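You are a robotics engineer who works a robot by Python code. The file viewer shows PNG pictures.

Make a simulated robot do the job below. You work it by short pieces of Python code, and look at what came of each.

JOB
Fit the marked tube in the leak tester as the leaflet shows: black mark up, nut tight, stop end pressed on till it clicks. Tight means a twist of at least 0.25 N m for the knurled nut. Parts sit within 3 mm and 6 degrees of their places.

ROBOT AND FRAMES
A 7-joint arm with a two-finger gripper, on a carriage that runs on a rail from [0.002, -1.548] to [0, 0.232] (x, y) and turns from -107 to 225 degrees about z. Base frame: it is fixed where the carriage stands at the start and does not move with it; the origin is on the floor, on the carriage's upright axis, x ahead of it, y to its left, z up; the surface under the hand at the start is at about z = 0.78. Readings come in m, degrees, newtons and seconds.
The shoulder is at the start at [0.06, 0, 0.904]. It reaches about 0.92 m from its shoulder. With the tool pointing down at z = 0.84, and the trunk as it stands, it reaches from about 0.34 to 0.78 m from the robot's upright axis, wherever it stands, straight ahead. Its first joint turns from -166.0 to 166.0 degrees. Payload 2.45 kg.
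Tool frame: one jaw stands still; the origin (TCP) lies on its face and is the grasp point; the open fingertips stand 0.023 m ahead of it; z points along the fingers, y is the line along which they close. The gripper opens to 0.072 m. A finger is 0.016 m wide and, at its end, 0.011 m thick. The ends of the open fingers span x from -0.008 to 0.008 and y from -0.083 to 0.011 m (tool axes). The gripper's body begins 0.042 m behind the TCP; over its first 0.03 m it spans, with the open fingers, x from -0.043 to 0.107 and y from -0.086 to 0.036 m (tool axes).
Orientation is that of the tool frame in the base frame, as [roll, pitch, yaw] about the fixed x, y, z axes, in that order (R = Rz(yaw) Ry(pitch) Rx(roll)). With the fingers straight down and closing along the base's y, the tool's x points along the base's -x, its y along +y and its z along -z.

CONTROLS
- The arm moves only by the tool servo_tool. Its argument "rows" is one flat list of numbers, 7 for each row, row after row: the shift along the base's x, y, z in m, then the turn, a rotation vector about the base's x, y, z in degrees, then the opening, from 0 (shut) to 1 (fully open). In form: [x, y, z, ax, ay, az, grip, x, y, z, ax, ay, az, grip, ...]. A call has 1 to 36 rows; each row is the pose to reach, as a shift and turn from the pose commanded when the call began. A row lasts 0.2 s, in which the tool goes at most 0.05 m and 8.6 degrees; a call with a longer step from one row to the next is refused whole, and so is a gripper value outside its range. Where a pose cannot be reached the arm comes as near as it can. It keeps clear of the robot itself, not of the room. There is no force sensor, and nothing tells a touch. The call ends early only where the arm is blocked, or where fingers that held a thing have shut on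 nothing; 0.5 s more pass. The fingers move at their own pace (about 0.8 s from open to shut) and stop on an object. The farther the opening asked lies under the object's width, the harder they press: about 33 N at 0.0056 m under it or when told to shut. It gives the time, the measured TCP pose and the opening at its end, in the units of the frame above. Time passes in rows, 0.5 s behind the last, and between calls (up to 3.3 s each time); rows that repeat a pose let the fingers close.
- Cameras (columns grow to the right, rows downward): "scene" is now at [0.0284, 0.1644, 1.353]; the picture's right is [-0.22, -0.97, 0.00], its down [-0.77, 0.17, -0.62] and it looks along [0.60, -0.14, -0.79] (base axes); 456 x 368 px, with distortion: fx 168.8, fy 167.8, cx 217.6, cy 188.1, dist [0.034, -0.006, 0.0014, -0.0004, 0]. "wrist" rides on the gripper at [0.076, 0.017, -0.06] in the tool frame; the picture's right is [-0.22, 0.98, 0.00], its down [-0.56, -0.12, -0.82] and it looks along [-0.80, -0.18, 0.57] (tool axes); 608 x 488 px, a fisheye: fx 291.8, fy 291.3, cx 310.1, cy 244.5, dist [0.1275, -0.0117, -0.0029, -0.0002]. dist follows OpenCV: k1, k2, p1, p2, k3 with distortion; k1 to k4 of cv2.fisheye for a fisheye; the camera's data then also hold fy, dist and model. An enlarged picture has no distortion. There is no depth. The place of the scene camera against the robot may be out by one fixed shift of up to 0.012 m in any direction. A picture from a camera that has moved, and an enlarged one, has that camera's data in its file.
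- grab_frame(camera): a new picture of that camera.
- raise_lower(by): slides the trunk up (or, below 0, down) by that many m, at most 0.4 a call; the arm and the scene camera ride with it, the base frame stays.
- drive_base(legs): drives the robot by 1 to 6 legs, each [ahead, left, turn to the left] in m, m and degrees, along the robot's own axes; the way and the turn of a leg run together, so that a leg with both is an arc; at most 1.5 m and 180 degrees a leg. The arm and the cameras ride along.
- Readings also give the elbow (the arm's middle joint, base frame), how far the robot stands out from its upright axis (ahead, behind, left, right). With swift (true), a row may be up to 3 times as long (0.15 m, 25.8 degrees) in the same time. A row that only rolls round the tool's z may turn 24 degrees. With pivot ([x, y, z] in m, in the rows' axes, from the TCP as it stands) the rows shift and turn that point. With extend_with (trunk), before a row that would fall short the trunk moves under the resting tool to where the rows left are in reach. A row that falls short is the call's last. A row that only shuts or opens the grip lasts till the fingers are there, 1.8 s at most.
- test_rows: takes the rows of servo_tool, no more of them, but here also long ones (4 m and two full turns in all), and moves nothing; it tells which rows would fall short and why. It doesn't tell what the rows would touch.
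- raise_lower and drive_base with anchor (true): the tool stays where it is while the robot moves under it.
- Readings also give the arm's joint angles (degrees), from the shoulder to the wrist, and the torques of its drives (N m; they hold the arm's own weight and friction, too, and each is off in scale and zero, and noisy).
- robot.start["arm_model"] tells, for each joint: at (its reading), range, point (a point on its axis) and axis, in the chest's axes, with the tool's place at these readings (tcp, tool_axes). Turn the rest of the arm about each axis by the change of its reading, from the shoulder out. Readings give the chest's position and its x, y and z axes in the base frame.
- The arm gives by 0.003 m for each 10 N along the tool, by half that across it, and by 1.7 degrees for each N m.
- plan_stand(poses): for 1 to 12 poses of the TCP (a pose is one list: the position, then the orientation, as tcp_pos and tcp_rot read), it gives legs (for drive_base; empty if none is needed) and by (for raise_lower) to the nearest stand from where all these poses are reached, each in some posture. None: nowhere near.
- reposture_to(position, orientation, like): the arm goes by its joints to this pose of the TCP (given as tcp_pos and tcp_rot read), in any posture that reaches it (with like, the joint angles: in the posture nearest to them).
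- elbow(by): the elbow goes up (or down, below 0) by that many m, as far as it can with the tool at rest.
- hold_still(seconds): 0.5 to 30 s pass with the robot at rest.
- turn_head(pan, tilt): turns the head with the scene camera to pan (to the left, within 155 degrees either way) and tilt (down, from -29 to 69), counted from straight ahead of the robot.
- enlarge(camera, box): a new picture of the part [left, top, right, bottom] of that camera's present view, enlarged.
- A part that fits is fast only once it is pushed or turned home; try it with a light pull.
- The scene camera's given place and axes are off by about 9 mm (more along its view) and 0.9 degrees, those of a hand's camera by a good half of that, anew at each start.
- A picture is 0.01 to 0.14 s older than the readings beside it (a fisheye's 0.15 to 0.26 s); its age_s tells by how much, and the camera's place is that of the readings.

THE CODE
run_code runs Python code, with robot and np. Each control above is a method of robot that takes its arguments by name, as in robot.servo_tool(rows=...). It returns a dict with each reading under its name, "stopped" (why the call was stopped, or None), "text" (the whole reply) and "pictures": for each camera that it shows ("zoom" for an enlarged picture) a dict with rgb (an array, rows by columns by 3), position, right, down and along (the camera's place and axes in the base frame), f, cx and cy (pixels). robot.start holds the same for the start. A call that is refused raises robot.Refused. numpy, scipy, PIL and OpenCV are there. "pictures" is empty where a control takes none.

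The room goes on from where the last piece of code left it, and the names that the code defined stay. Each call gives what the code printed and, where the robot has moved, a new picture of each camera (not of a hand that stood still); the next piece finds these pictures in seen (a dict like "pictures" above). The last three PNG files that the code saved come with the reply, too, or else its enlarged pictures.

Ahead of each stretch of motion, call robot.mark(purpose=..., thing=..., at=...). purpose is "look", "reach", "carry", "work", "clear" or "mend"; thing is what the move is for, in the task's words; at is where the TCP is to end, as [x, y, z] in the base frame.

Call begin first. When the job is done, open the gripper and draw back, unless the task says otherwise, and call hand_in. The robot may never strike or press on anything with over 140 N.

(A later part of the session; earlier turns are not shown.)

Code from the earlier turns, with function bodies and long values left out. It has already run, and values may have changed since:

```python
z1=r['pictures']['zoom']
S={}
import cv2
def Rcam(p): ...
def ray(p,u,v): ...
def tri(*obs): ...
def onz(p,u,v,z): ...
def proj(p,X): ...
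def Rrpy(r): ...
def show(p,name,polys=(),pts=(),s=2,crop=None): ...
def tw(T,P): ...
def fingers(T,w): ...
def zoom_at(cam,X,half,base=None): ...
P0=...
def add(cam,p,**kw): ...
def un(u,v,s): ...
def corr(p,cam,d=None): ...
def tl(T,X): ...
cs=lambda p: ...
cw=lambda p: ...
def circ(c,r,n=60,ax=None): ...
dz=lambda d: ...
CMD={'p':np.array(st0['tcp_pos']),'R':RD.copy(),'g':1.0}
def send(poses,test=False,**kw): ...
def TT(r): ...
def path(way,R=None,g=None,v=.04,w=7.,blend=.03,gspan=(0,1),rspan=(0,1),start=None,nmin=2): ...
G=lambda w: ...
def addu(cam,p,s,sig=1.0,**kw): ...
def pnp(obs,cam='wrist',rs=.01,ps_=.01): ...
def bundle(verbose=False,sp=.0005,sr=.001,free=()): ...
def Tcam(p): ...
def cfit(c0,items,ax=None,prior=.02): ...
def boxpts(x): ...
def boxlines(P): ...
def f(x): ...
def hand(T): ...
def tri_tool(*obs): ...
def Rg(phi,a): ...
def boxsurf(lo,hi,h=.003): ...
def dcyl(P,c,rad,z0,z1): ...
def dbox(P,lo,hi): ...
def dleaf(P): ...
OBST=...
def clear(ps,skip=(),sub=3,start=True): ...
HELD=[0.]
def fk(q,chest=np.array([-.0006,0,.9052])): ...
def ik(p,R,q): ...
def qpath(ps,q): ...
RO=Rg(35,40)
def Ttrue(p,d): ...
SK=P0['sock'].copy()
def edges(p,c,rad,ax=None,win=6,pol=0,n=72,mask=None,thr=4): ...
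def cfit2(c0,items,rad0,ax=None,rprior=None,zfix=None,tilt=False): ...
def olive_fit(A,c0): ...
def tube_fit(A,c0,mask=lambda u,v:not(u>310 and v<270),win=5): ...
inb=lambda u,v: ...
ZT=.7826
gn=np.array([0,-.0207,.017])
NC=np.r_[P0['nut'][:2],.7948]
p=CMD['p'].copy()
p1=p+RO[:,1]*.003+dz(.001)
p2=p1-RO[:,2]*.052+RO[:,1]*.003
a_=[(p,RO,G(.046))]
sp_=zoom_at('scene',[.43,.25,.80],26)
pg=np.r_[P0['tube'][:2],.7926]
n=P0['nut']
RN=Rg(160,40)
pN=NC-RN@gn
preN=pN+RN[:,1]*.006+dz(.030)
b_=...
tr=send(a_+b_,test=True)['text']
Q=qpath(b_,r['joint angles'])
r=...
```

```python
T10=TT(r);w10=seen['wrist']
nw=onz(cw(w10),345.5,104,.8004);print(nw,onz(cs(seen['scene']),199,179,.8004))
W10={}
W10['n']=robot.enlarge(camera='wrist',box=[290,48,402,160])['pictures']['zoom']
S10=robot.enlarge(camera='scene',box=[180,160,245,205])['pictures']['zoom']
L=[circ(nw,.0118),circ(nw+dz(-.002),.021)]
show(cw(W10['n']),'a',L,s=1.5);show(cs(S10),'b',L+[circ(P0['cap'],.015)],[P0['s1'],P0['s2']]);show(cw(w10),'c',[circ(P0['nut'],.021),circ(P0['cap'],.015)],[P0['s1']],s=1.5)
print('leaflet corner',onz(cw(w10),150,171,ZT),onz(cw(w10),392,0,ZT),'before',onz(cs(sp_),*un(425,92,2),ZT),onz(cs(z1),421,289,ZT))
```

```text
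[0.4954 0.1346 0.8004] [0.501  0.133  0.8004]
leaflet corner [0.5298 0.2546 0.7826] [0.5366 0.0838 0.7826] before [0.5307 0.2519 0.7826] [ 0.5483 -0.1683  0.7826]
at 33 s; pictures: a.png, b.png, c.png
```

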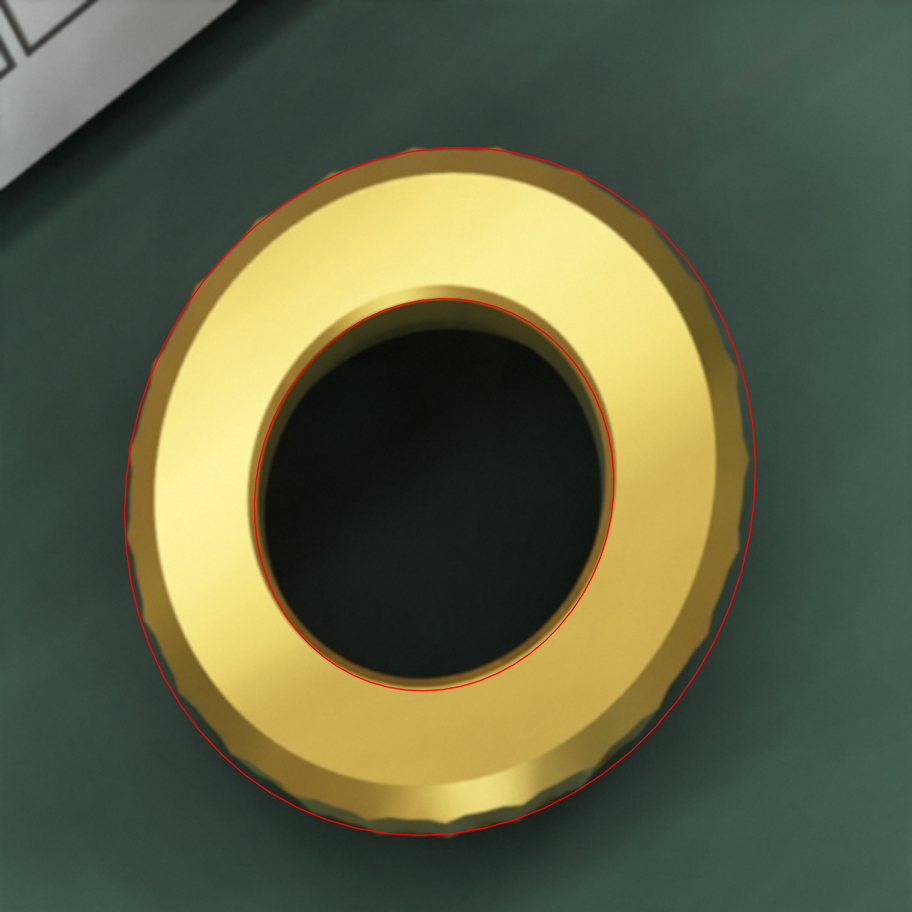

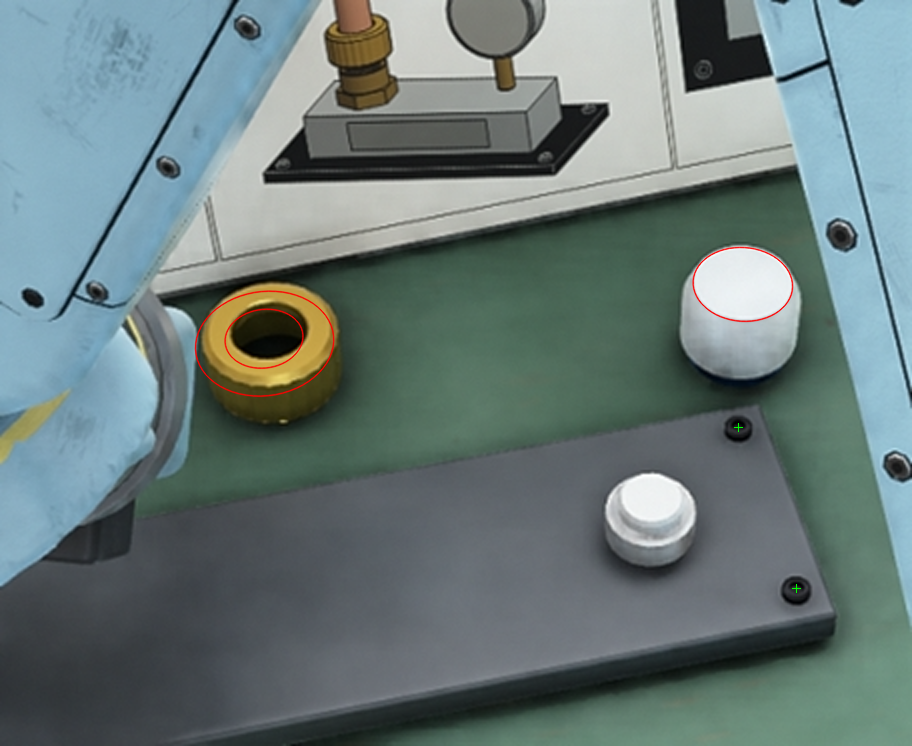

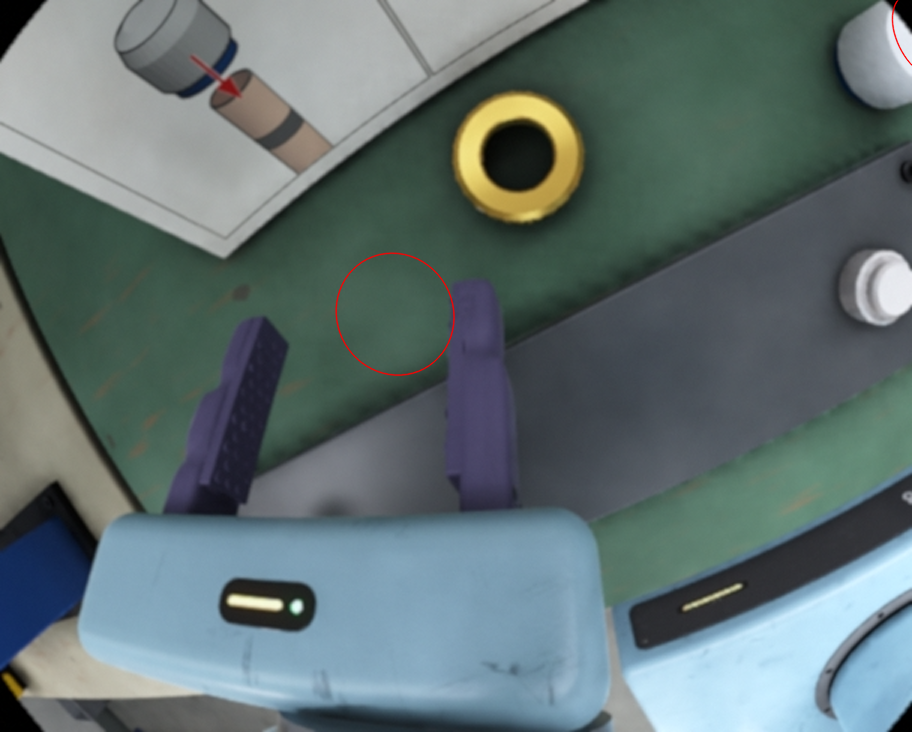

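```python
ns=onz(cs(S10),*un(269,335,2),.8004);nw=onz(cw(W10['n']),*un(433,487,1.5),.8004)
print(ns,nw,Tcam(w10)[0],T10[0],CMD['p'])
nrel=nw-Tcam(w10)[0]+.5*(T10[0]+CMD['p']);print(nrel)
P0['nut2']=np.r_[(.7*nrel+.3*ns)[:2],.8004]
OBST['nut']=lambda P:dcyl(P,P0['nut2'],.021,.78,.801)
OBST['olive']=lambda P:dcyl(P,P0['olive'],.0135,.78,.81)
def dleaf(P):
    o=np.array([.547,-.170,ZT]);e=np.array([.529,.254,ZT])-o;Lw=np.linalg.norm(e);e/=Lw;u=np.array([.141,0.006,.262]);Lh=np.linalg.norm(u);u/=Lh;n=np.cross(e,u)
    return dbox((P-o)@np.c_[n,e,u],[0,0,0],[.1,Lw,Lh])
OBST['leaf']=dleaf
RN=Rg(155,40);NC=np.r_[P0['nut2'][:2],.7952];pN=NC-RN@gn
pa=pN+RN[:,1]*.005
ps=path([pa+dz(.029),pa],R=RN,g=G(.054),v=.025,blend=.014)
clear(ps);print(len(ps),send(ps,test=True)['text'])
robot.mark(purpose='reach',thing='knurled nut',at=[float(a) for a in pN])
r=send(ps)
r=robot.hold_still(seconds=.5);print(r['tcp_pos'],CMD['p'])
w=robot.enlarge(camera='wrist',box=[150,140,345,300])['pictures']['zoom'];s_=zoom_at('scene',NC,16)
L=[circ(P0['nut2'],.0118),circ(P0['nut2']+dz(-.002),.021)]
show(cw(w),'a',L,s=1.5);show(cs(s_),'b',L)
```

```text
[0.4962 0.1329 0.8004] [0.4959 0.1342 0.8004] [0.4511 0.175  0.8384] [0.4522 0.175  0.8385] [0.452  0.1745 0.8378]
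[0.4969 0.1339 0.8002]
{'leaf': (14.6, 'mf', 5), 'table': (2.9, 'ff', 5), 'plate': (21.5, 'dark', 5), 'nut': (4.3, 'ff', 4)}
6 every row is in reach
t 34.9 stopped None tcp [0.4754, 0.1151, 0.8072] err mm [-0.6  0.2 -1. ] rot err [-0.05  0.25 -0.23] w 0.0547
   q [-2.4, 31.0, 31.1, 136.0, -118.8, 54.9, -46.2] tau [-0.55, -17.63, 1.88, -3.32, -0.38, 0.42, 0.13] chest [-0.0006, -0.0, 0.9051]
[0.4753, 0.1152, 0.8074] [0.476  0.1149 0.8082]
at 35 s; pictures: scene, wrist, a.png, b.png
```

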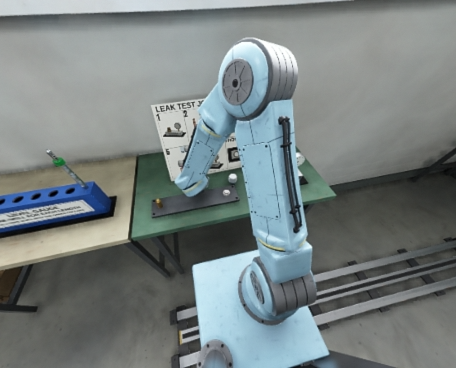

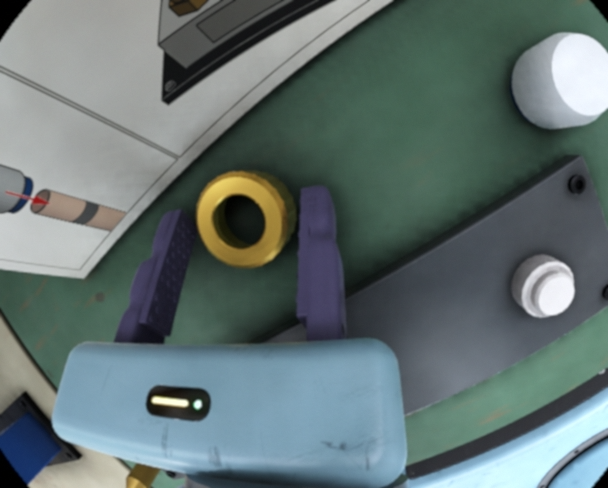

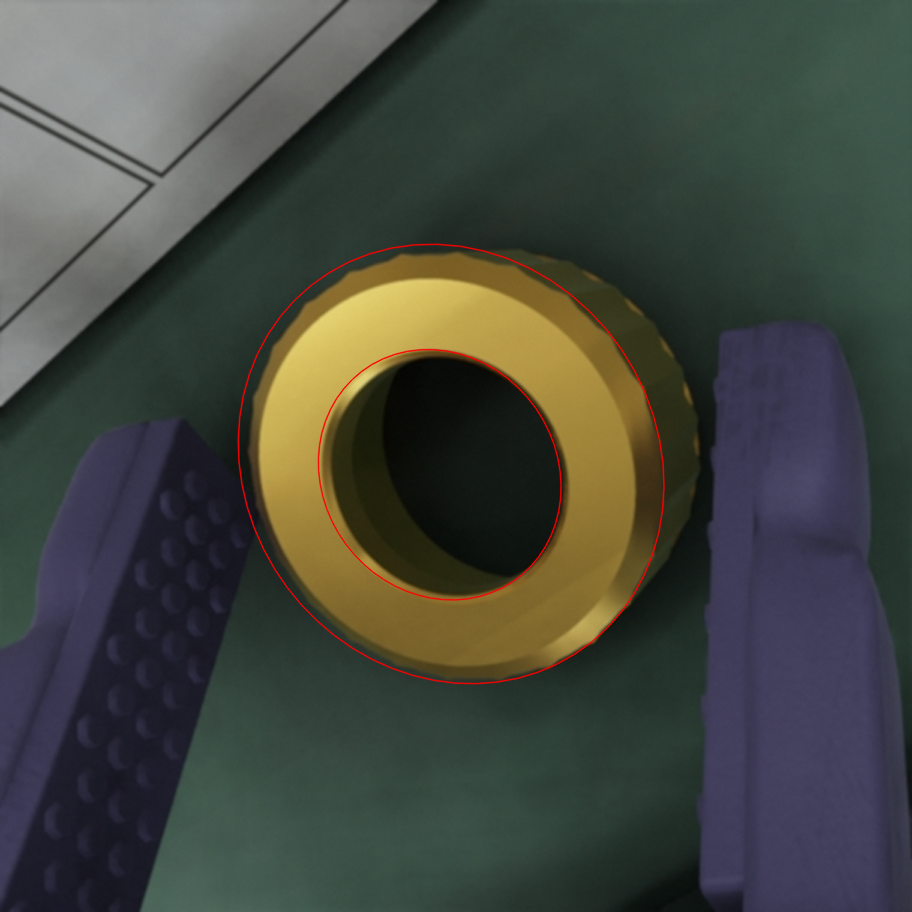

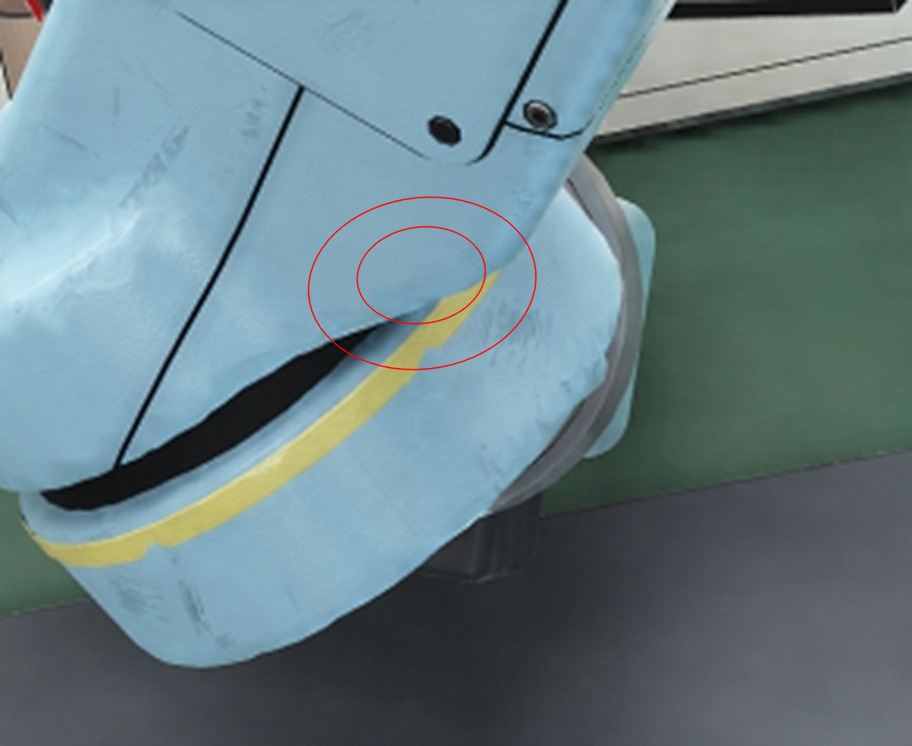

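```python
A=cw(w);c0=onz(A,*un(447,472,1.5),.8004)
xn=cfit2(c0,[(A,1,0,0,edges(A,c0,.0184,pol=-1,win=5))],[.0184],zfix=1e-5)
nt=tl(Tcam(w),xn[:3]+dz(-.0055))[0];print('nut in tool',nt)
CMD['p']=CMD['p']+[-.0004,.0002,-.0003]
pg_=CMD['p']+RN[:,1]*(nt[1]+.0208)
r=send([(pg_,RN,G(.050)),(pg_,RN,0.)]);HELD[0]=.041
w=robot.enlarge(camera='wrist',box=[180,145,335,290])['pictures']['zoom'];A=cw(w);show(A,'a',[circ(xn[:3],xn[5])],s=1.5)
TOP=np.array([.4336,-.1673,.973])
for ph in(120,130,140):
    R=Rg(ph,40);seq=[(CMD['p']+dz(.06),RN,0),(TOP+dz(.03)-R@gn,R,0),(SK+dz(.0)-R@gn,R,0)]+[(SK-Rg(f,40)@gn,Rg(f,40),0) for f in np.linspace(ph,10,6)[1:]]
    print(ph,send(seq,test=True)['text']);print(qpath(seq,r['joint angles']).round(0)[[1,2,3,-1]])
```

```text
c [0.49626, 0.13328, 0.8004] tilt [-0. -0.] r mm [18.27] n 43 med 0.09 last [ 0.  -0.  -0.2]
nut in tool [ 0.0017 -0.0264  0.016 ]
t 36.5 stopped None tcp [0.4775, 0.1208, 0.8081] err mm [-0.4  0.6  0.2] rot err [-0.05  0.25 -0.33] w 0.0392
   q [-3.1, 31.1, 31.1, 135.0, -117.6, 55.1, -47.2] tau [-0.31, -17.28, 1.91, -3.61, -0.37, 0.38, 0.15] chest [-0.0006, -0.0, 0.9051]
120 every row is in reach
[[  31.   -4.   17.  129.  -61.   41. -107.]
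 [  29.   15.   18.  142. -111.   39.  -49.]
 [  23.   19.   18.  136.  -90.   54.  -53.]
 [  23.   35.   12.  102.  -50.   99.  -41.]]
130 every row is in reach
[[  30.   -5.   12.  131.  -55.   31. -118.]
 [  30.   13.   16.  144. -124.   32.  -43.]
 [  21.   17.   14.  139.  -96.   47.  -52.]
 [  20.   35.    8.  102.  -49.   99.  -43.]]
140 every row is in reach
[[  22.   -6.    1.  132.  -43.   23. -135.]
 [ -13.   15.  -38.  146. -175.   19.    4.]
 [ -45.   32.  -70.  141. -130.    1.    1.]
 [ -31.   71.  -87.  102. -111. -111.  139.]]
at 37 s; pictures: scene, wrist, a.png
```

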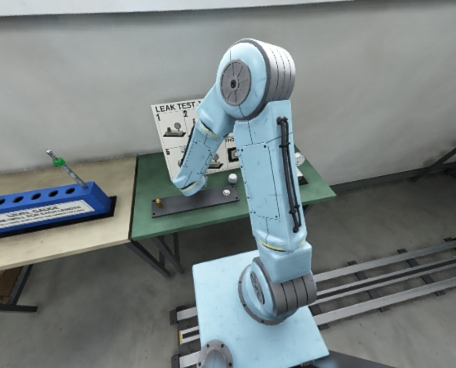

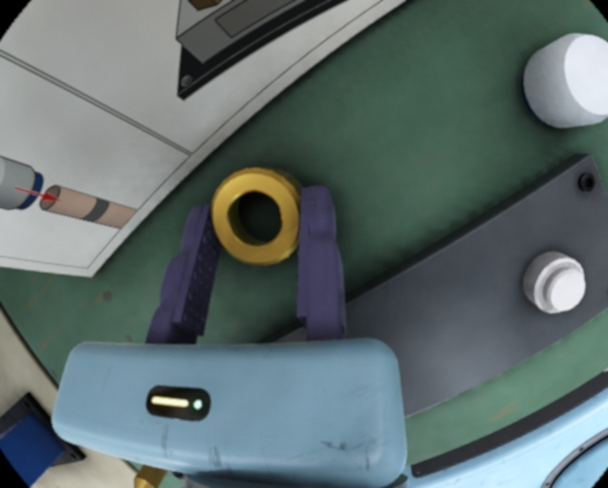

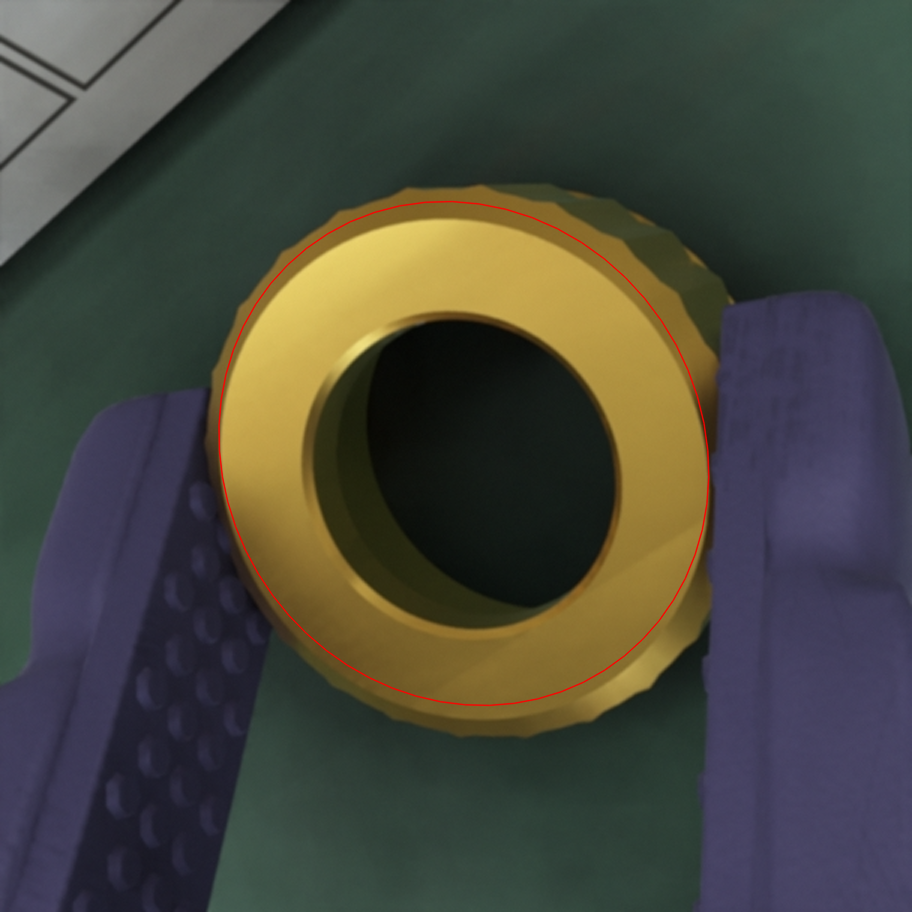

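```python
def nut_fit(A,c0,win=6,**kw):
    for w_ in(win,3):
        x=cfit2(c0,[(A,1,0,0,edges(A,c0,.0183,pol=-1,win=w_,n=120))],[.0183],rprior=[1e-6],**kw);c0=x[:3]
    return x
xn=nut_fit(A,onz(A,*un(464,468,1.5),.8004));ntt=tl(Tcam(w),xn[:3])[0];print('nut top in tool',ntt)
HELD[0]=.039
R1=Rg(125,40);hov=TOP+dz(.024)-R1@ntt
p=CMD['p'].copy()
ps=path([p+[-.006,0,.06],[hov[0],hov[1]+.075,hov[2]+.02],hov+dz(.015),hov],R=R1,v=.04,blend=[.03,.05,.02],rspan=(.08,.85))
clear(ps,skip=('nut',));tr=send(ps,test=True)['text'];print(len(ps),tr)
robot.mark(purpose='carry',thing='knurled nut',at=[float(a) for a in SK+dz(.018)-R1@ntt])
r=send(ps)
r=robot.hold_still(seconds=.5);print(r['tcp_pos'],r['tcp_rot'],CMD['p'])
W11=robot.enlarge(camera='wrist',box=[195,150,345,280])['pictures']['zoom'];S11=zoom_at('scene',TOP+dz(-.05),28)
A=cw(W11);n11=tw(Tcam(W11),ntt)[0]
L=[circ(n11,.0183),circ(TOP,.010)]
show(A,'a',L,s=1.5);show(cs(S11),'b',L)
```

```text
c [0.49533, 0.13403, 0.80017] tilt [-0. -0.] r mm [18.3] n 51 med 0.1 last [ 0.2  0.3 -0. ]
c [0.49533, 0.13406, 0.80011] tilt [-0. -0.] r mm [18.3] n 108 med 0.14 last [-0.1  0.1  0.1]
nut top in tool [ 0.0044 -0.0198  0.0129]
{'tube': (10.4, 'mf', 12), 'leaf': (20.9, 'mf', 0), 'table': (6.7, 'ff', 0), 'plate': (25.3, 'dark', 0)}
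13 every row is in reach
t 39.6 stopped None tcp [0.4133, -0.1703, 1.0043] err mm [ 2.6 -1.2  0.2] rot err [-0.22  0.31 -0.02] w 0.0392
   q [26.8, -3.4, 11.7, 130.9, -61.6, 35.7, -108.2] tau [-0.83, -9.44, -0.08, -7.49, -0.32, -0.33, 0.08] chest [-0.0007, 0.0001, 0.9054]
[0.4135, -0.17, 1.0044] [179.5, -40.0, -54.7] [ 0.4107 -0.1691  1.0041]
at 40 s; pictures: scene, wrist, a.png, b.png
```

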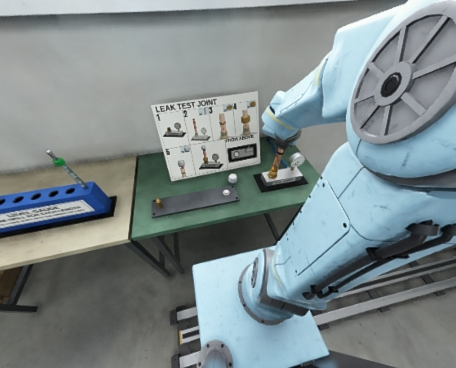

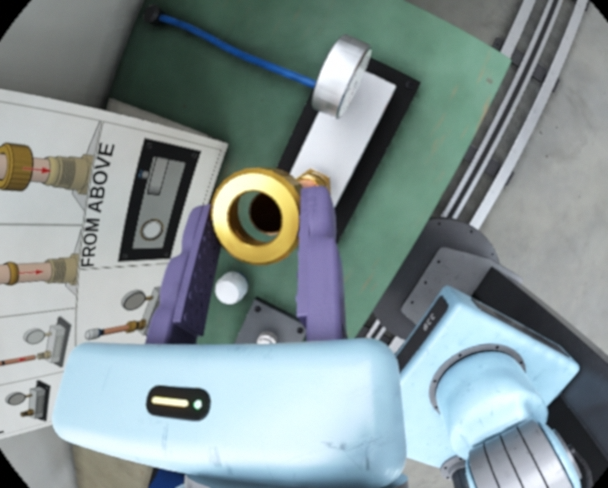

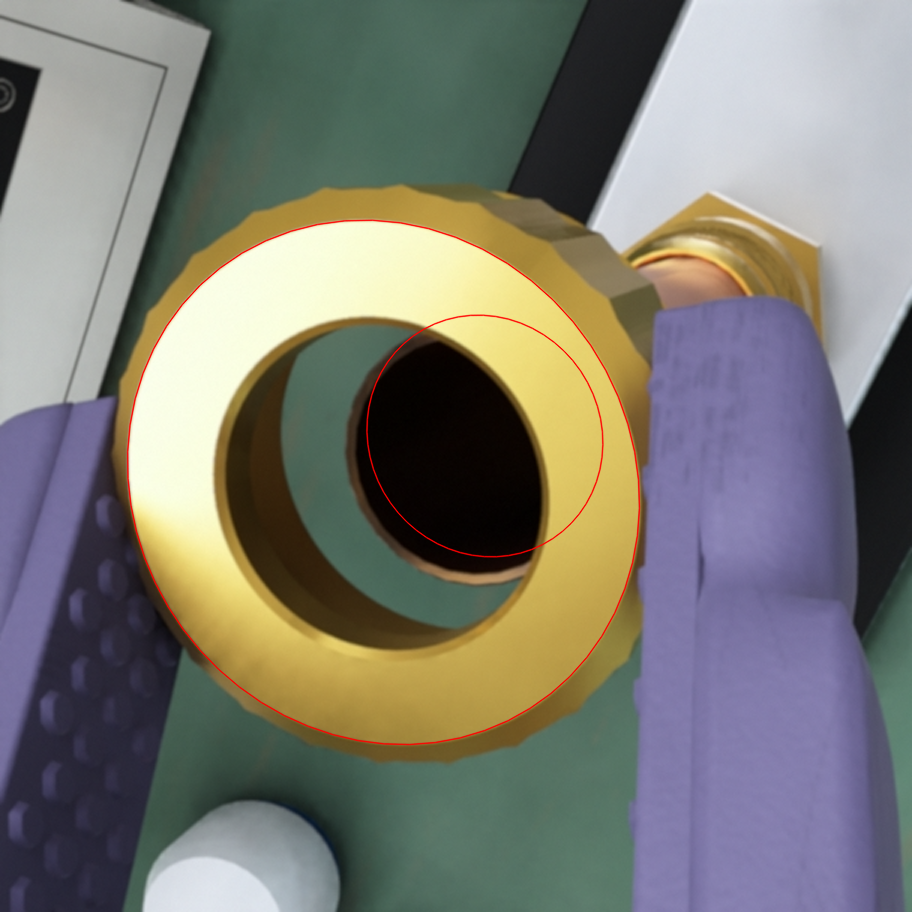

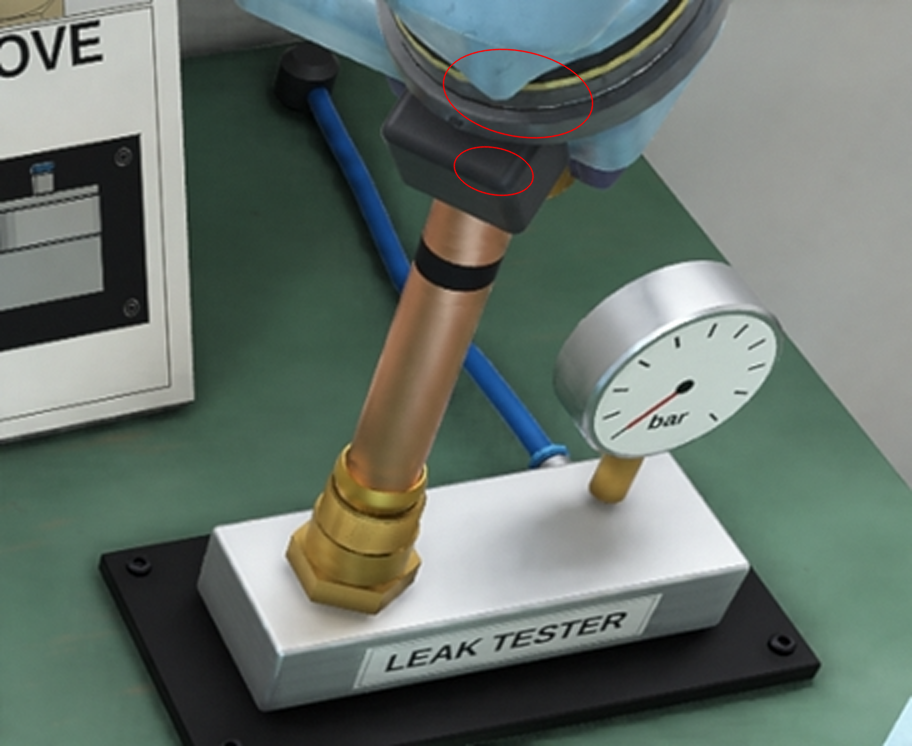

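```python
hole=cv2.convexHull(proj(A,circ(n11,.0105)).astype(np.float32))
inh=lambda u,v:cv2.pointPolygonTest(hole,(float(u),float(v)),False)>0
x1=cfit2(TOP,[(A,1.5,0,0,[(357,450),(480,572),(420,347),(390,532)])],[.010],rprior=[1e-6],zfix=.001)
x1=tube_fit(A,x1[:3],mask=inh);print('offset',(x1[:3]-n11)*1000)
x1b=cfit2(np.r_[x1[:2],.9723],[(A,1,0,0,edges(A,x1[:3],.010,pol=1,win=3,mask=inh))],[.010],rprior=[1e-6],zfix=.0003);off=x1b[:3]-n11;print('offset',off*1000)
p=CMD['p'].copy();d=np.r_[off[:2],0];h=off[2]+.0075
r=send([(p+d*.8+dz(h*.25),R1,0.),(p+d+dz(h*.6),R1,0.),(p+d+dz(h*.87),R1,0.),(p+d+dz(h),R1,0.)])
r=robot.hold_still(seconds=.5);print(r['tcp_pos'],r['tcp_rot'])
W12=robot.enlarge(camera='wrist',box=[195,150,345,280])['pictures']['zoom']
A=cw(W12);n12=tw(Tcam(W12),ntt)[0]
x2=tube_fit(A,n12+dz(-.0075),mask=inh,win=12);print('offset',(x2[:3]-n12)*1000)
show(A,'a',[circ(n12,.0183),circ(x2[:3],.010)],s=1.5)
```

```text
c [0.43392, -0.16524, 0.97215] tilt [-0.  0.] r mm [10.] n 4 med 0.59 last [-1.  -0.9  0.1]
c [0.43431, -0.16476, 0.97111] tilt [-0.  0.] r mm [10.] n 34 med 0.1 last [-0.   0.1 -0.3]
c [0.43432, -0.16473, 0.97105] tilt [-0. -0.] r mm [10.] n 34 med 0.05 last [ 0.1  0.  -0.2]
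offset [  0.0075   1.8996 -25.8727]
c [0.43405, -0.16511, 0.97214] tilt [-0. -0.] r mm [10.] n 34 med 0.17 last [-0.  -0.2 -0.4]
offset [ -0.266    1.5243 -24.7831]
t 41.1 stopped None tcp [0.4119, -0.1684, 0.9869] err mm [ 1.5 -0.9  0.1] rot err [-0.22  0.31 -0.02] w 0.0392
   q [26.8, -2.0, 12.2, 133.1, -66.8, 33.8, -100.9] tau [-0.24, -9.45, -0.19, -7.28, -0.34, -0.3, 0.12] chest [-0.0005, -0.0, 0.9054]
[0.4117, -0.1684, 0.987] [179.5, -40.0, -54.7]
c [0.43404, -0.16467, 0.97254] tilt [0. 0.] r mm [10.] n 43 med 0.11 last [-0.2  0.2 -0.2]
c [0.43405, -0.16466, 0.97252] tilt [0. 0.] r mm [10.] n 47 med 0.04 last [ 0. -0. -0.]
offset [ 0.6995  0.4924 -7.4546]
at 42 s; pictures: scene, wrist, a.png
```

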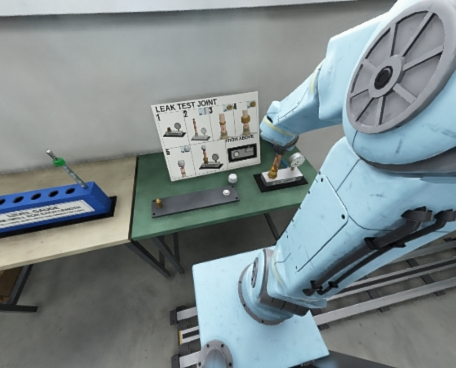

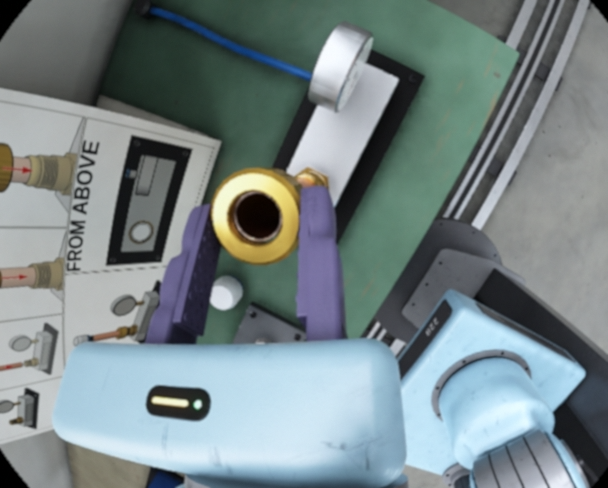

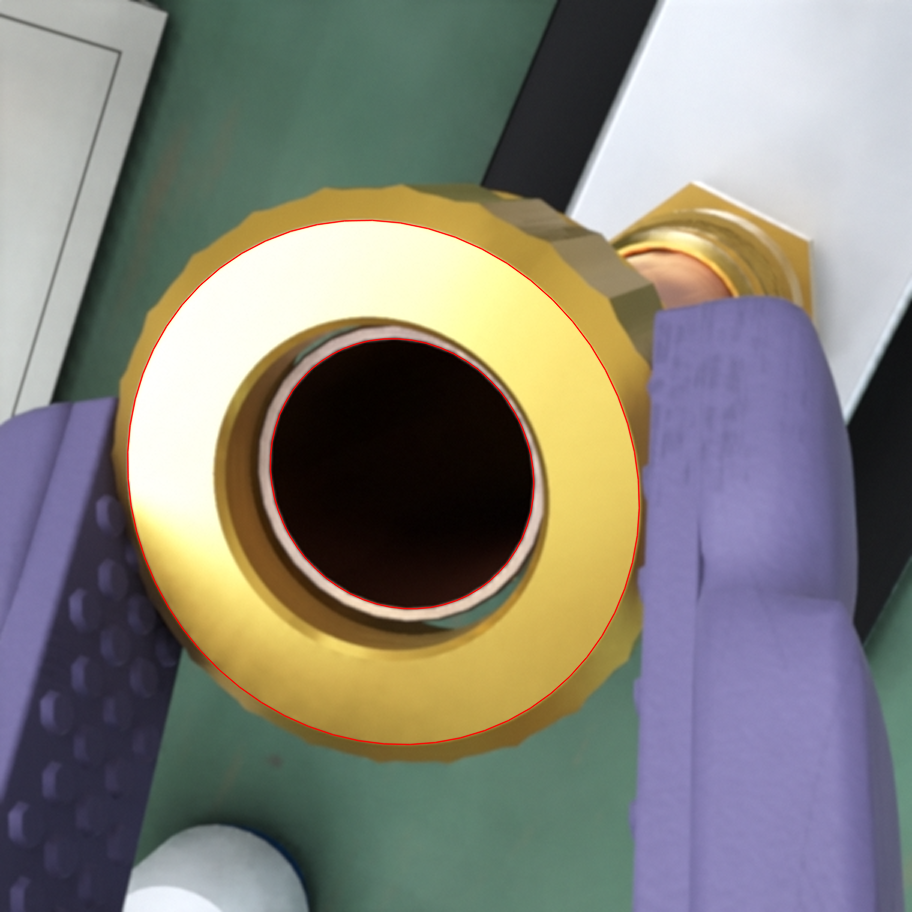

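```python
p=CMD['p'].copy();d=np.array([.0007,.0005,0])
r=send([(p+d+dz(-k),R1,0.) for k in(.001,.003,.006,.010)])
W13=robot.enlarge(camera='wrist',box=[195,150,345,280])['pictures']['zoom']
A=cw(W13);n13=tw(Tcam(W13),ntt)[0]
x2=tube_fit(A,n13+dz(.0015),mask=None,win=10);print('offset',(x2[:3]-n13)*1000)
show(A,'a',[circ(n13,.0183),circ(x2[:3],.010)],s=1.5)
```

```text
t 42.7 stopped None tcp [0.4116, -0.1666, 0.9777] err mm [0.5 0.4 0.9] rot err [-0.22  0.31 -0.02] w 0.0392
   q [26.7, -1.0, 12.4, 134.2, -69.9, 33.0, -96.8] tau [-0.1, -9.71, -0.22, -7.17, -0.35, -0.29, 0.09] chest [-0.0005, -0.0, 0.9054]
c [0.43372, -0.16529, 0.96949] tilt [0. 0.] r mm [10.] n 72 med 0.15 last [0.3 0.1 0. ]
c [0.43372, -0.16529, 0.9695] tilt [0. 0.] r mm [10.] n 72 med 0.13 last [ 0.2 -0.  -0. ]
offset [ 0.519   0.2824 -0.232 ]
at 43 s; pictures: scene, wrist, a.png
```

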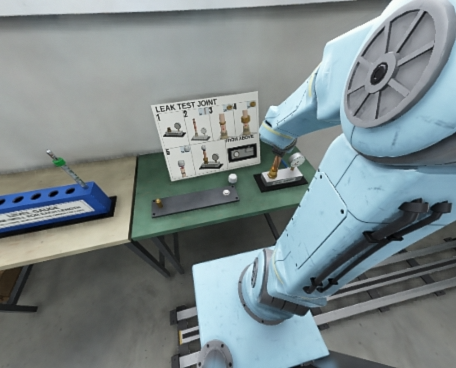

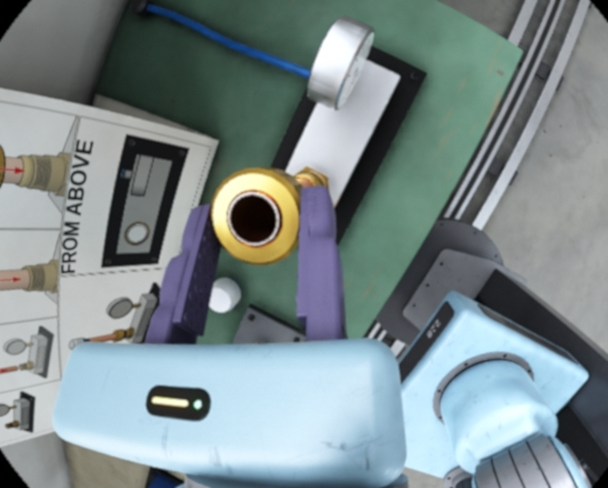

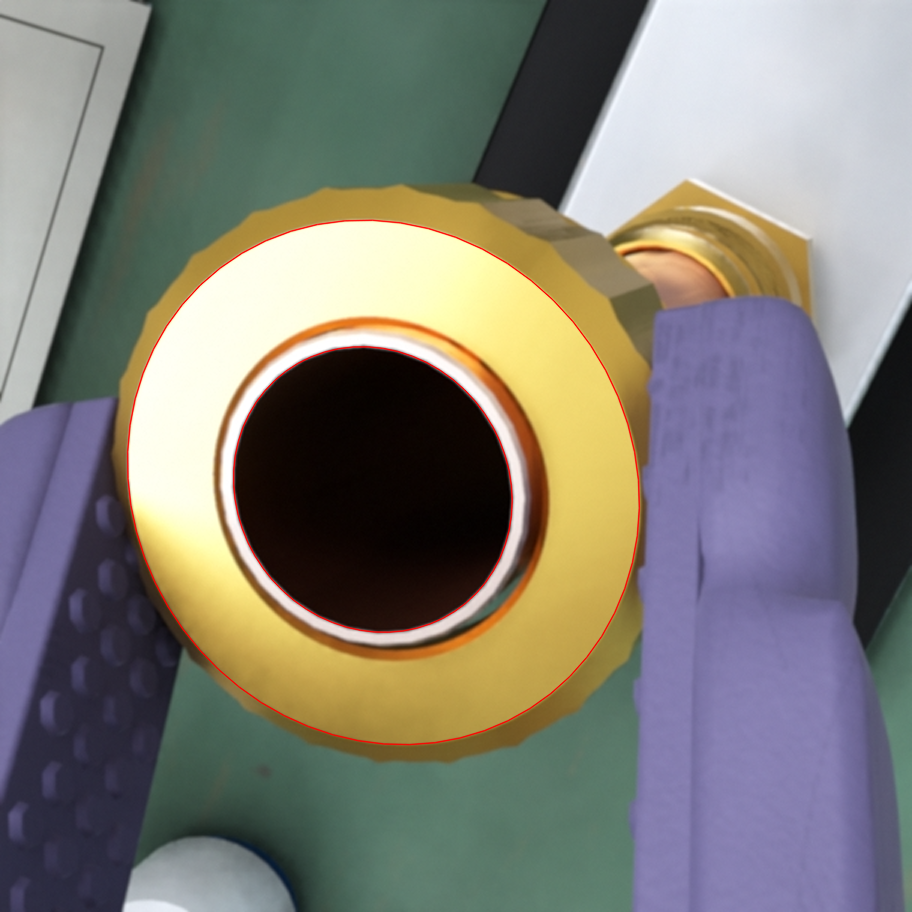

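```python
p=CMD['p'].copy();pe=p+[.0005,-.0003,-.094]
ps=path([pe],v=.016)+[(pe+dz(-.003),R1,0.),(pe+dz(-.005),R1,0.)]
clear(ps,skip=('nut',))
r=send(ps)
r=robot.hold_still(seconds=.5);print(r['tcp_pos'],r['tcp_rot'],r['joint torques'])
s_=zoom_at('scene',SK,14);w=robot.enlarge(camera='wrist',box=[195,140,345,280])['pictures']['zoom']
n=tw(TT(r),ntt)[0];print('nut top',n,tw(Tcam(w),ntt))
L=[circ(n,.0183),circ(n+dz(-.018),.02),circ(SK+dz(-.014),.0143)]
show(cs(s_),'a',L);show(cw(w),'b',[circ(tw(Tcam(w),ntt)[0],.0183)],s=1.5)
```

```text
{'tube': (7.1, 'ff', 7), 'body': (2.9, 'ff', 9), 'block': (35.0, 'ff', 9)}
t 45.0 stopped None tcp [0.4107, -0.1689, 0.8813] err mm [-0.9 -1.6  3.5] rot err [-0.17  0.07 -0.13] w 0.0392
   q [25.1, 11.7, 11.9, 142.7, -111.1, 32.8, -51.2] tau [-2.27, -8.79, 1.63, -2.78, -0.05, -0.8, 0.08] chest [-0.0011, -0.0, 0.9057]
[0.4107, -0.1689, 0.8813] [179.8, -40.1, -55.0] [-1.97, -8.47, 1.58, -3.03, -0.18, -0.86, 0.16]
nut top [ 0.4336 -0.1672  0.8742] [[ 0.4325 -0.1658  0.8727]]
at 46 s; pictures: scene, wrist, a.png, b.png
```

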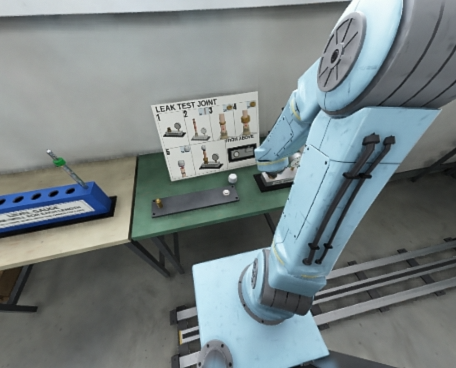

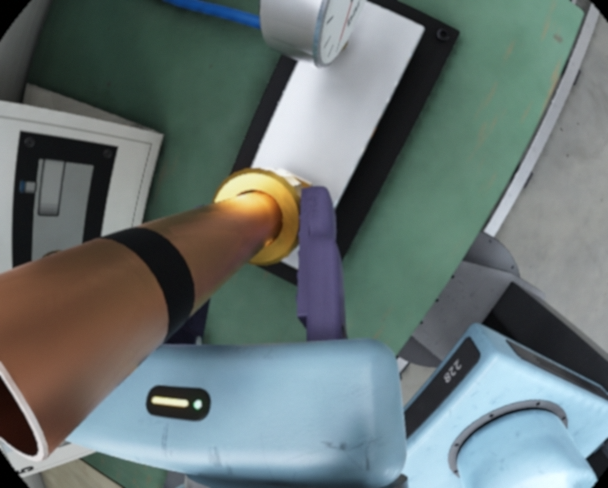

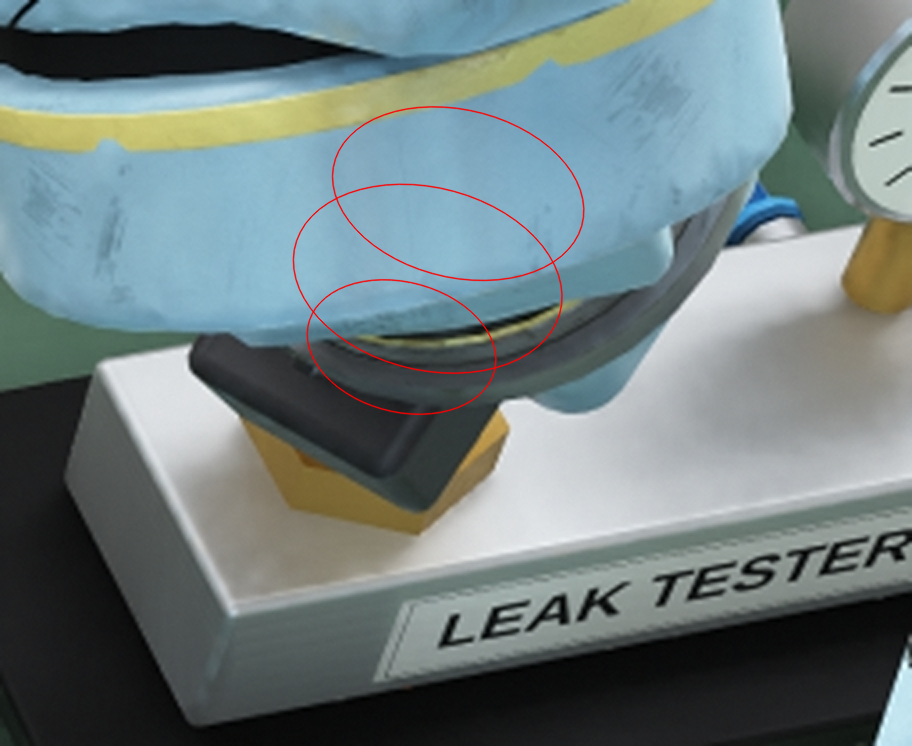

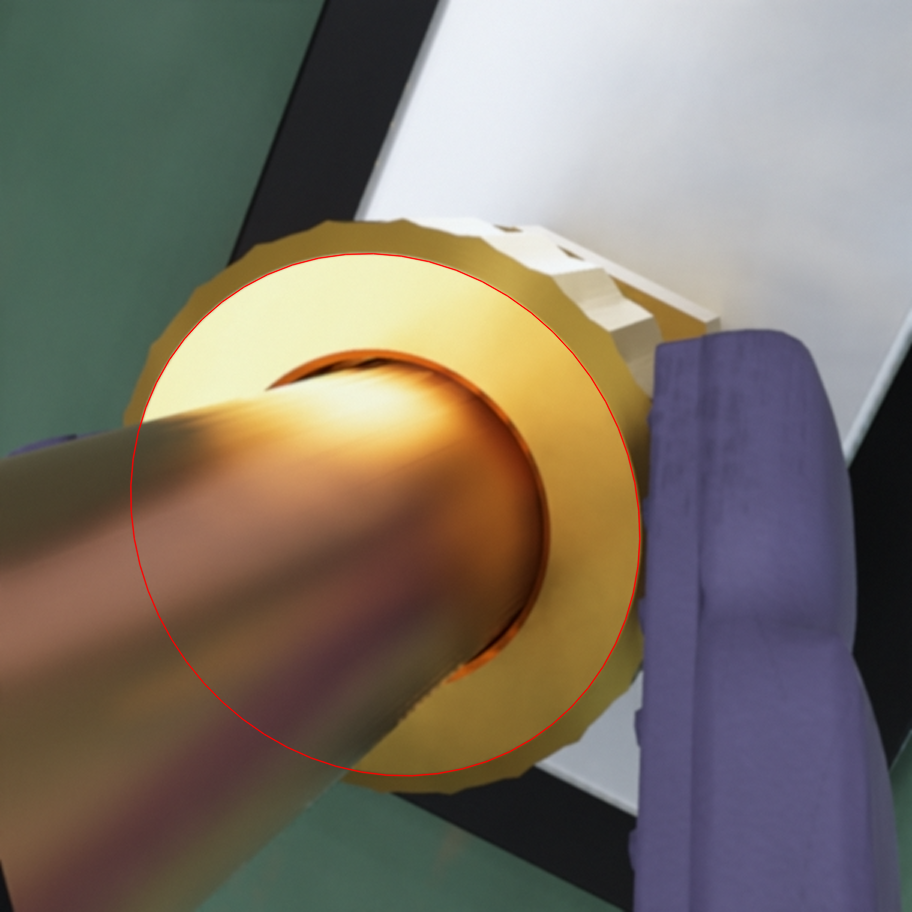

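```python
AX=np.array([.4338,-.1668])
def npose(phi,z,g=0.,off=0.,nt=None):
    R=Rg(phi,40);nt=ntt if nt is None else nt
    return (np.r_[AX,z]-R@nt+R[:,1]*off,R,g)
def rep(r):
    T=TT(r);print('   nut top',tw(T,ntt)[0],'phi',round(float(np.degrees(np.arctan2(-T[1][0,1],T[1][1,1]))),2))
zc=(CMD['p']+R1@ntt)[2];print(zc)
allp=[npose(f,zc) for f in np.linspace(125,15,16)[1:]]
clear(allp,skip=('nut',));print(send(allp,test=True)['text'])
robot.mark(purpose='work',thing='knurled nut',at=[float(a) for a in allp[-1][0]])
r=send([npose(f,zc) for f in(122,116,109,102,95,88,81,74,70)]);rep(r)
w=robot.enlarge(camera='wrist',box=[195,140,345,280])['pictures']['zoom'];s_=zoom_at('scene',SK,14)
show(cw(w),'b',[circ(tw(Tcam(w),ntt)[0],.0183)],s=1.5);n=tw(TT(r),ntt)[0];show(cs(s_),'a',[circ(n,.0183),circ(n+dz(-.018),.02),circ(SK+dz(-.014),.0143)])
```

```text
0.8707169266772024
{'tube': (7.6, 'ff', 0), 'body': (3.3, 'ff', 0), 'block': (35.0, 'ff', 0), 'gauge': (28.2, 'palm', 14)}
every row is in reach
t 47.9 stopped None tcp [0.4177, -0.1504, 0.8798] err mm [-1.5 -1.3  2. ] rot err [-0.14  0.21 -0.13] w 0.0392
   q [17.6, 22.7, 14.6, 123.8, -71.9, 72.4, -56.4] tau [-1.98, -12.94, 1.51, -3.77, 0.34, -0.51, 0.18] chest [-0.0008, -0.0, 0.9055]
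   nut top [ 0.4322 -0.1682  0.8727] phi 69.87
at 48 s; pictures: scene, wrist, b.png, a.png
```

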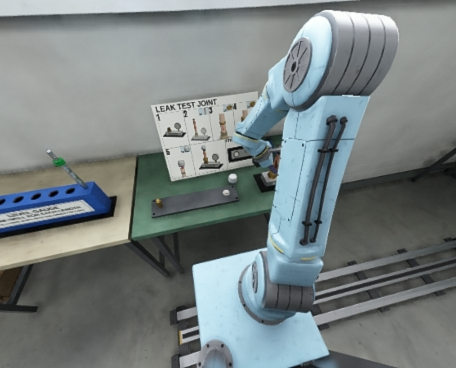

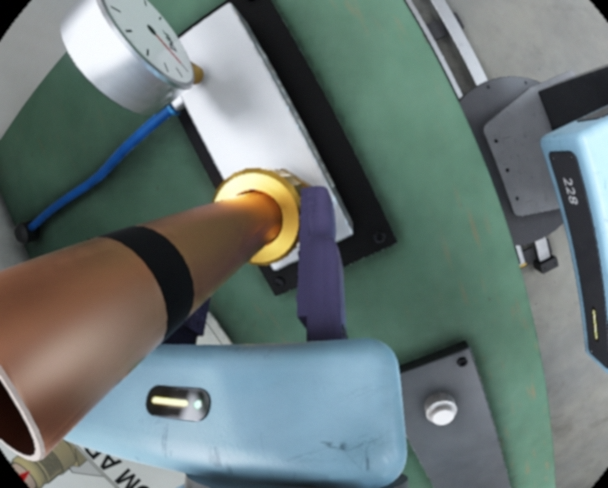

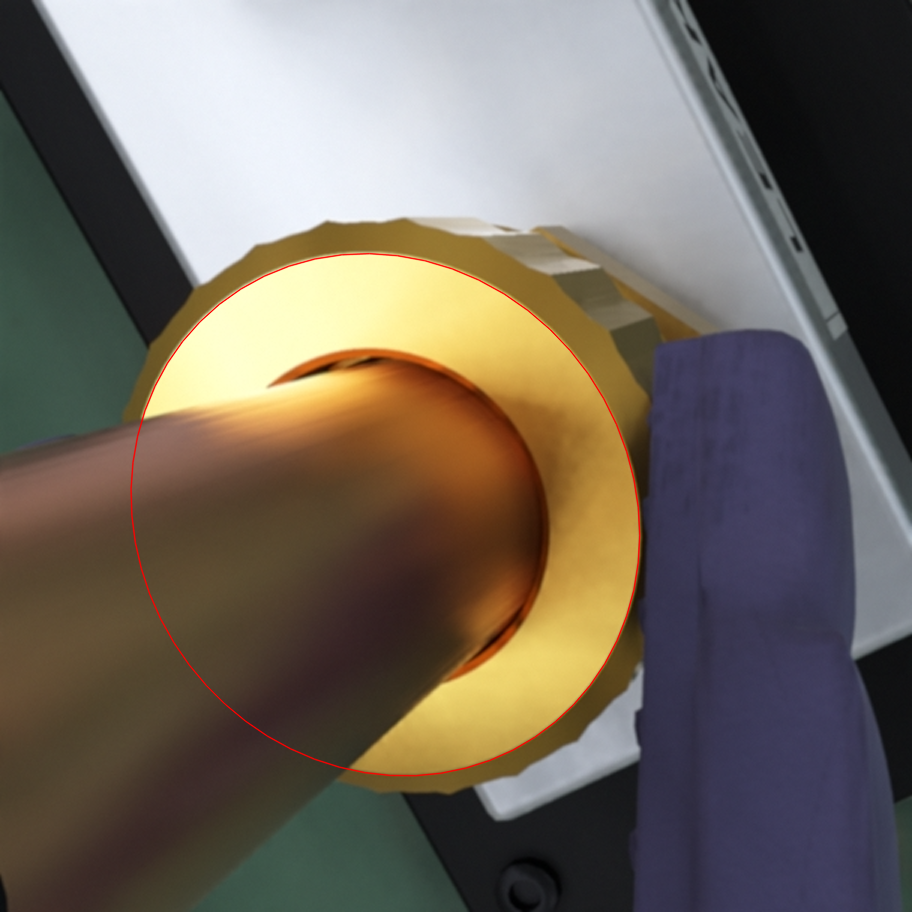

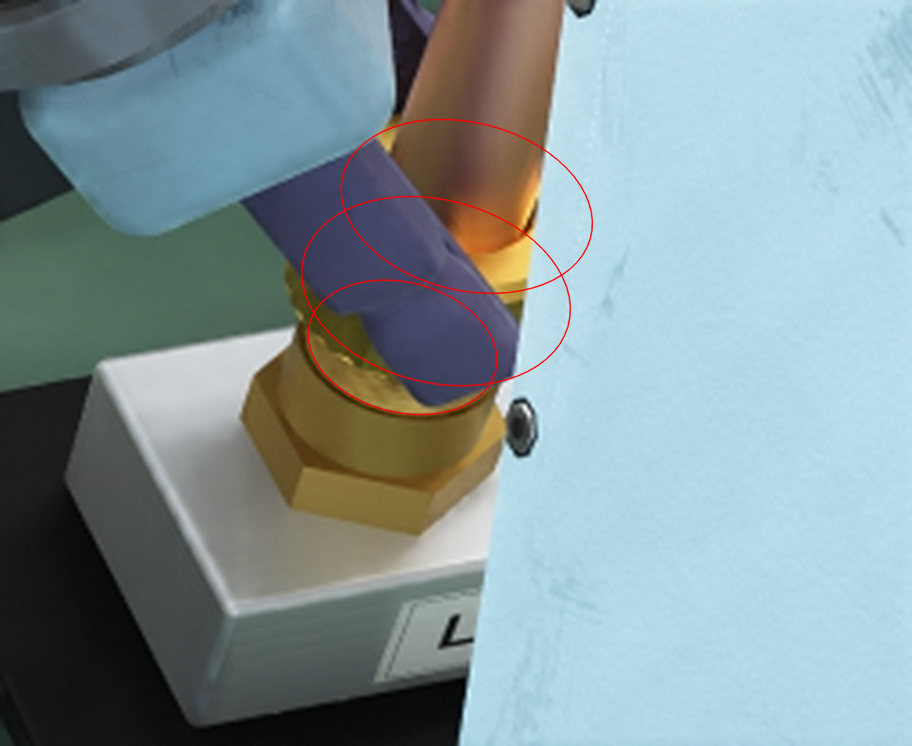

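```python
wA=seen['wrist']
r=send([npose(f,zc-.0005*(70-f)/55) for f in(66,59,52,45,38,31,24,18,15)]);rep(r)
w=robot.enlarge(camera='wrist',box=[195,140,345,280])['pictures']['zoom'];s_=zoom_at('scene',SK,14)
wb=robot.enlarge(camera='wrist',box=[85,150,320,345])['pictures']['zoom']
show(cw(w),'b',[circ(tw(Tcam(w),ntt)[0],.0183)],s=1.5);n=tw(TT(r),ntt)[0];show(cs(s_),'a',[circ(n,.0183),circ(n+dz(-.018),.02),circ(SK+dz(-.014),.0143)])
n=tw(Tcam(wb),ntt)[0];show(cw(wb),'c',[circ(n,.0183),circ(np.r_[n[:2],.9725-.026],.011),circ(np.r_[n[:2],.9725-.034],.011)],s=1.5)
```

```text
t 49.9 stopped None tcp [0.44, -0.1452, 0.8814] err mm [ 0.  -0.5  4.1] rot err [-0.05  0.19  0.2 ] w 0.0392
   q [20.2, 33.2, 9.9, 102.9, -52.2, 99.8, -45.8] tau [-1.57, -18.68, 1.16, -5.73, -0.08, -0.49, 0.28] chest [-0.0009, -0.0001, 0.9056]
   nut top [ 0.4339 -0.1673  0.8744] phi 15.2
at 50 s; pictures: scene, wrist, b.png, a.png, c.png
```

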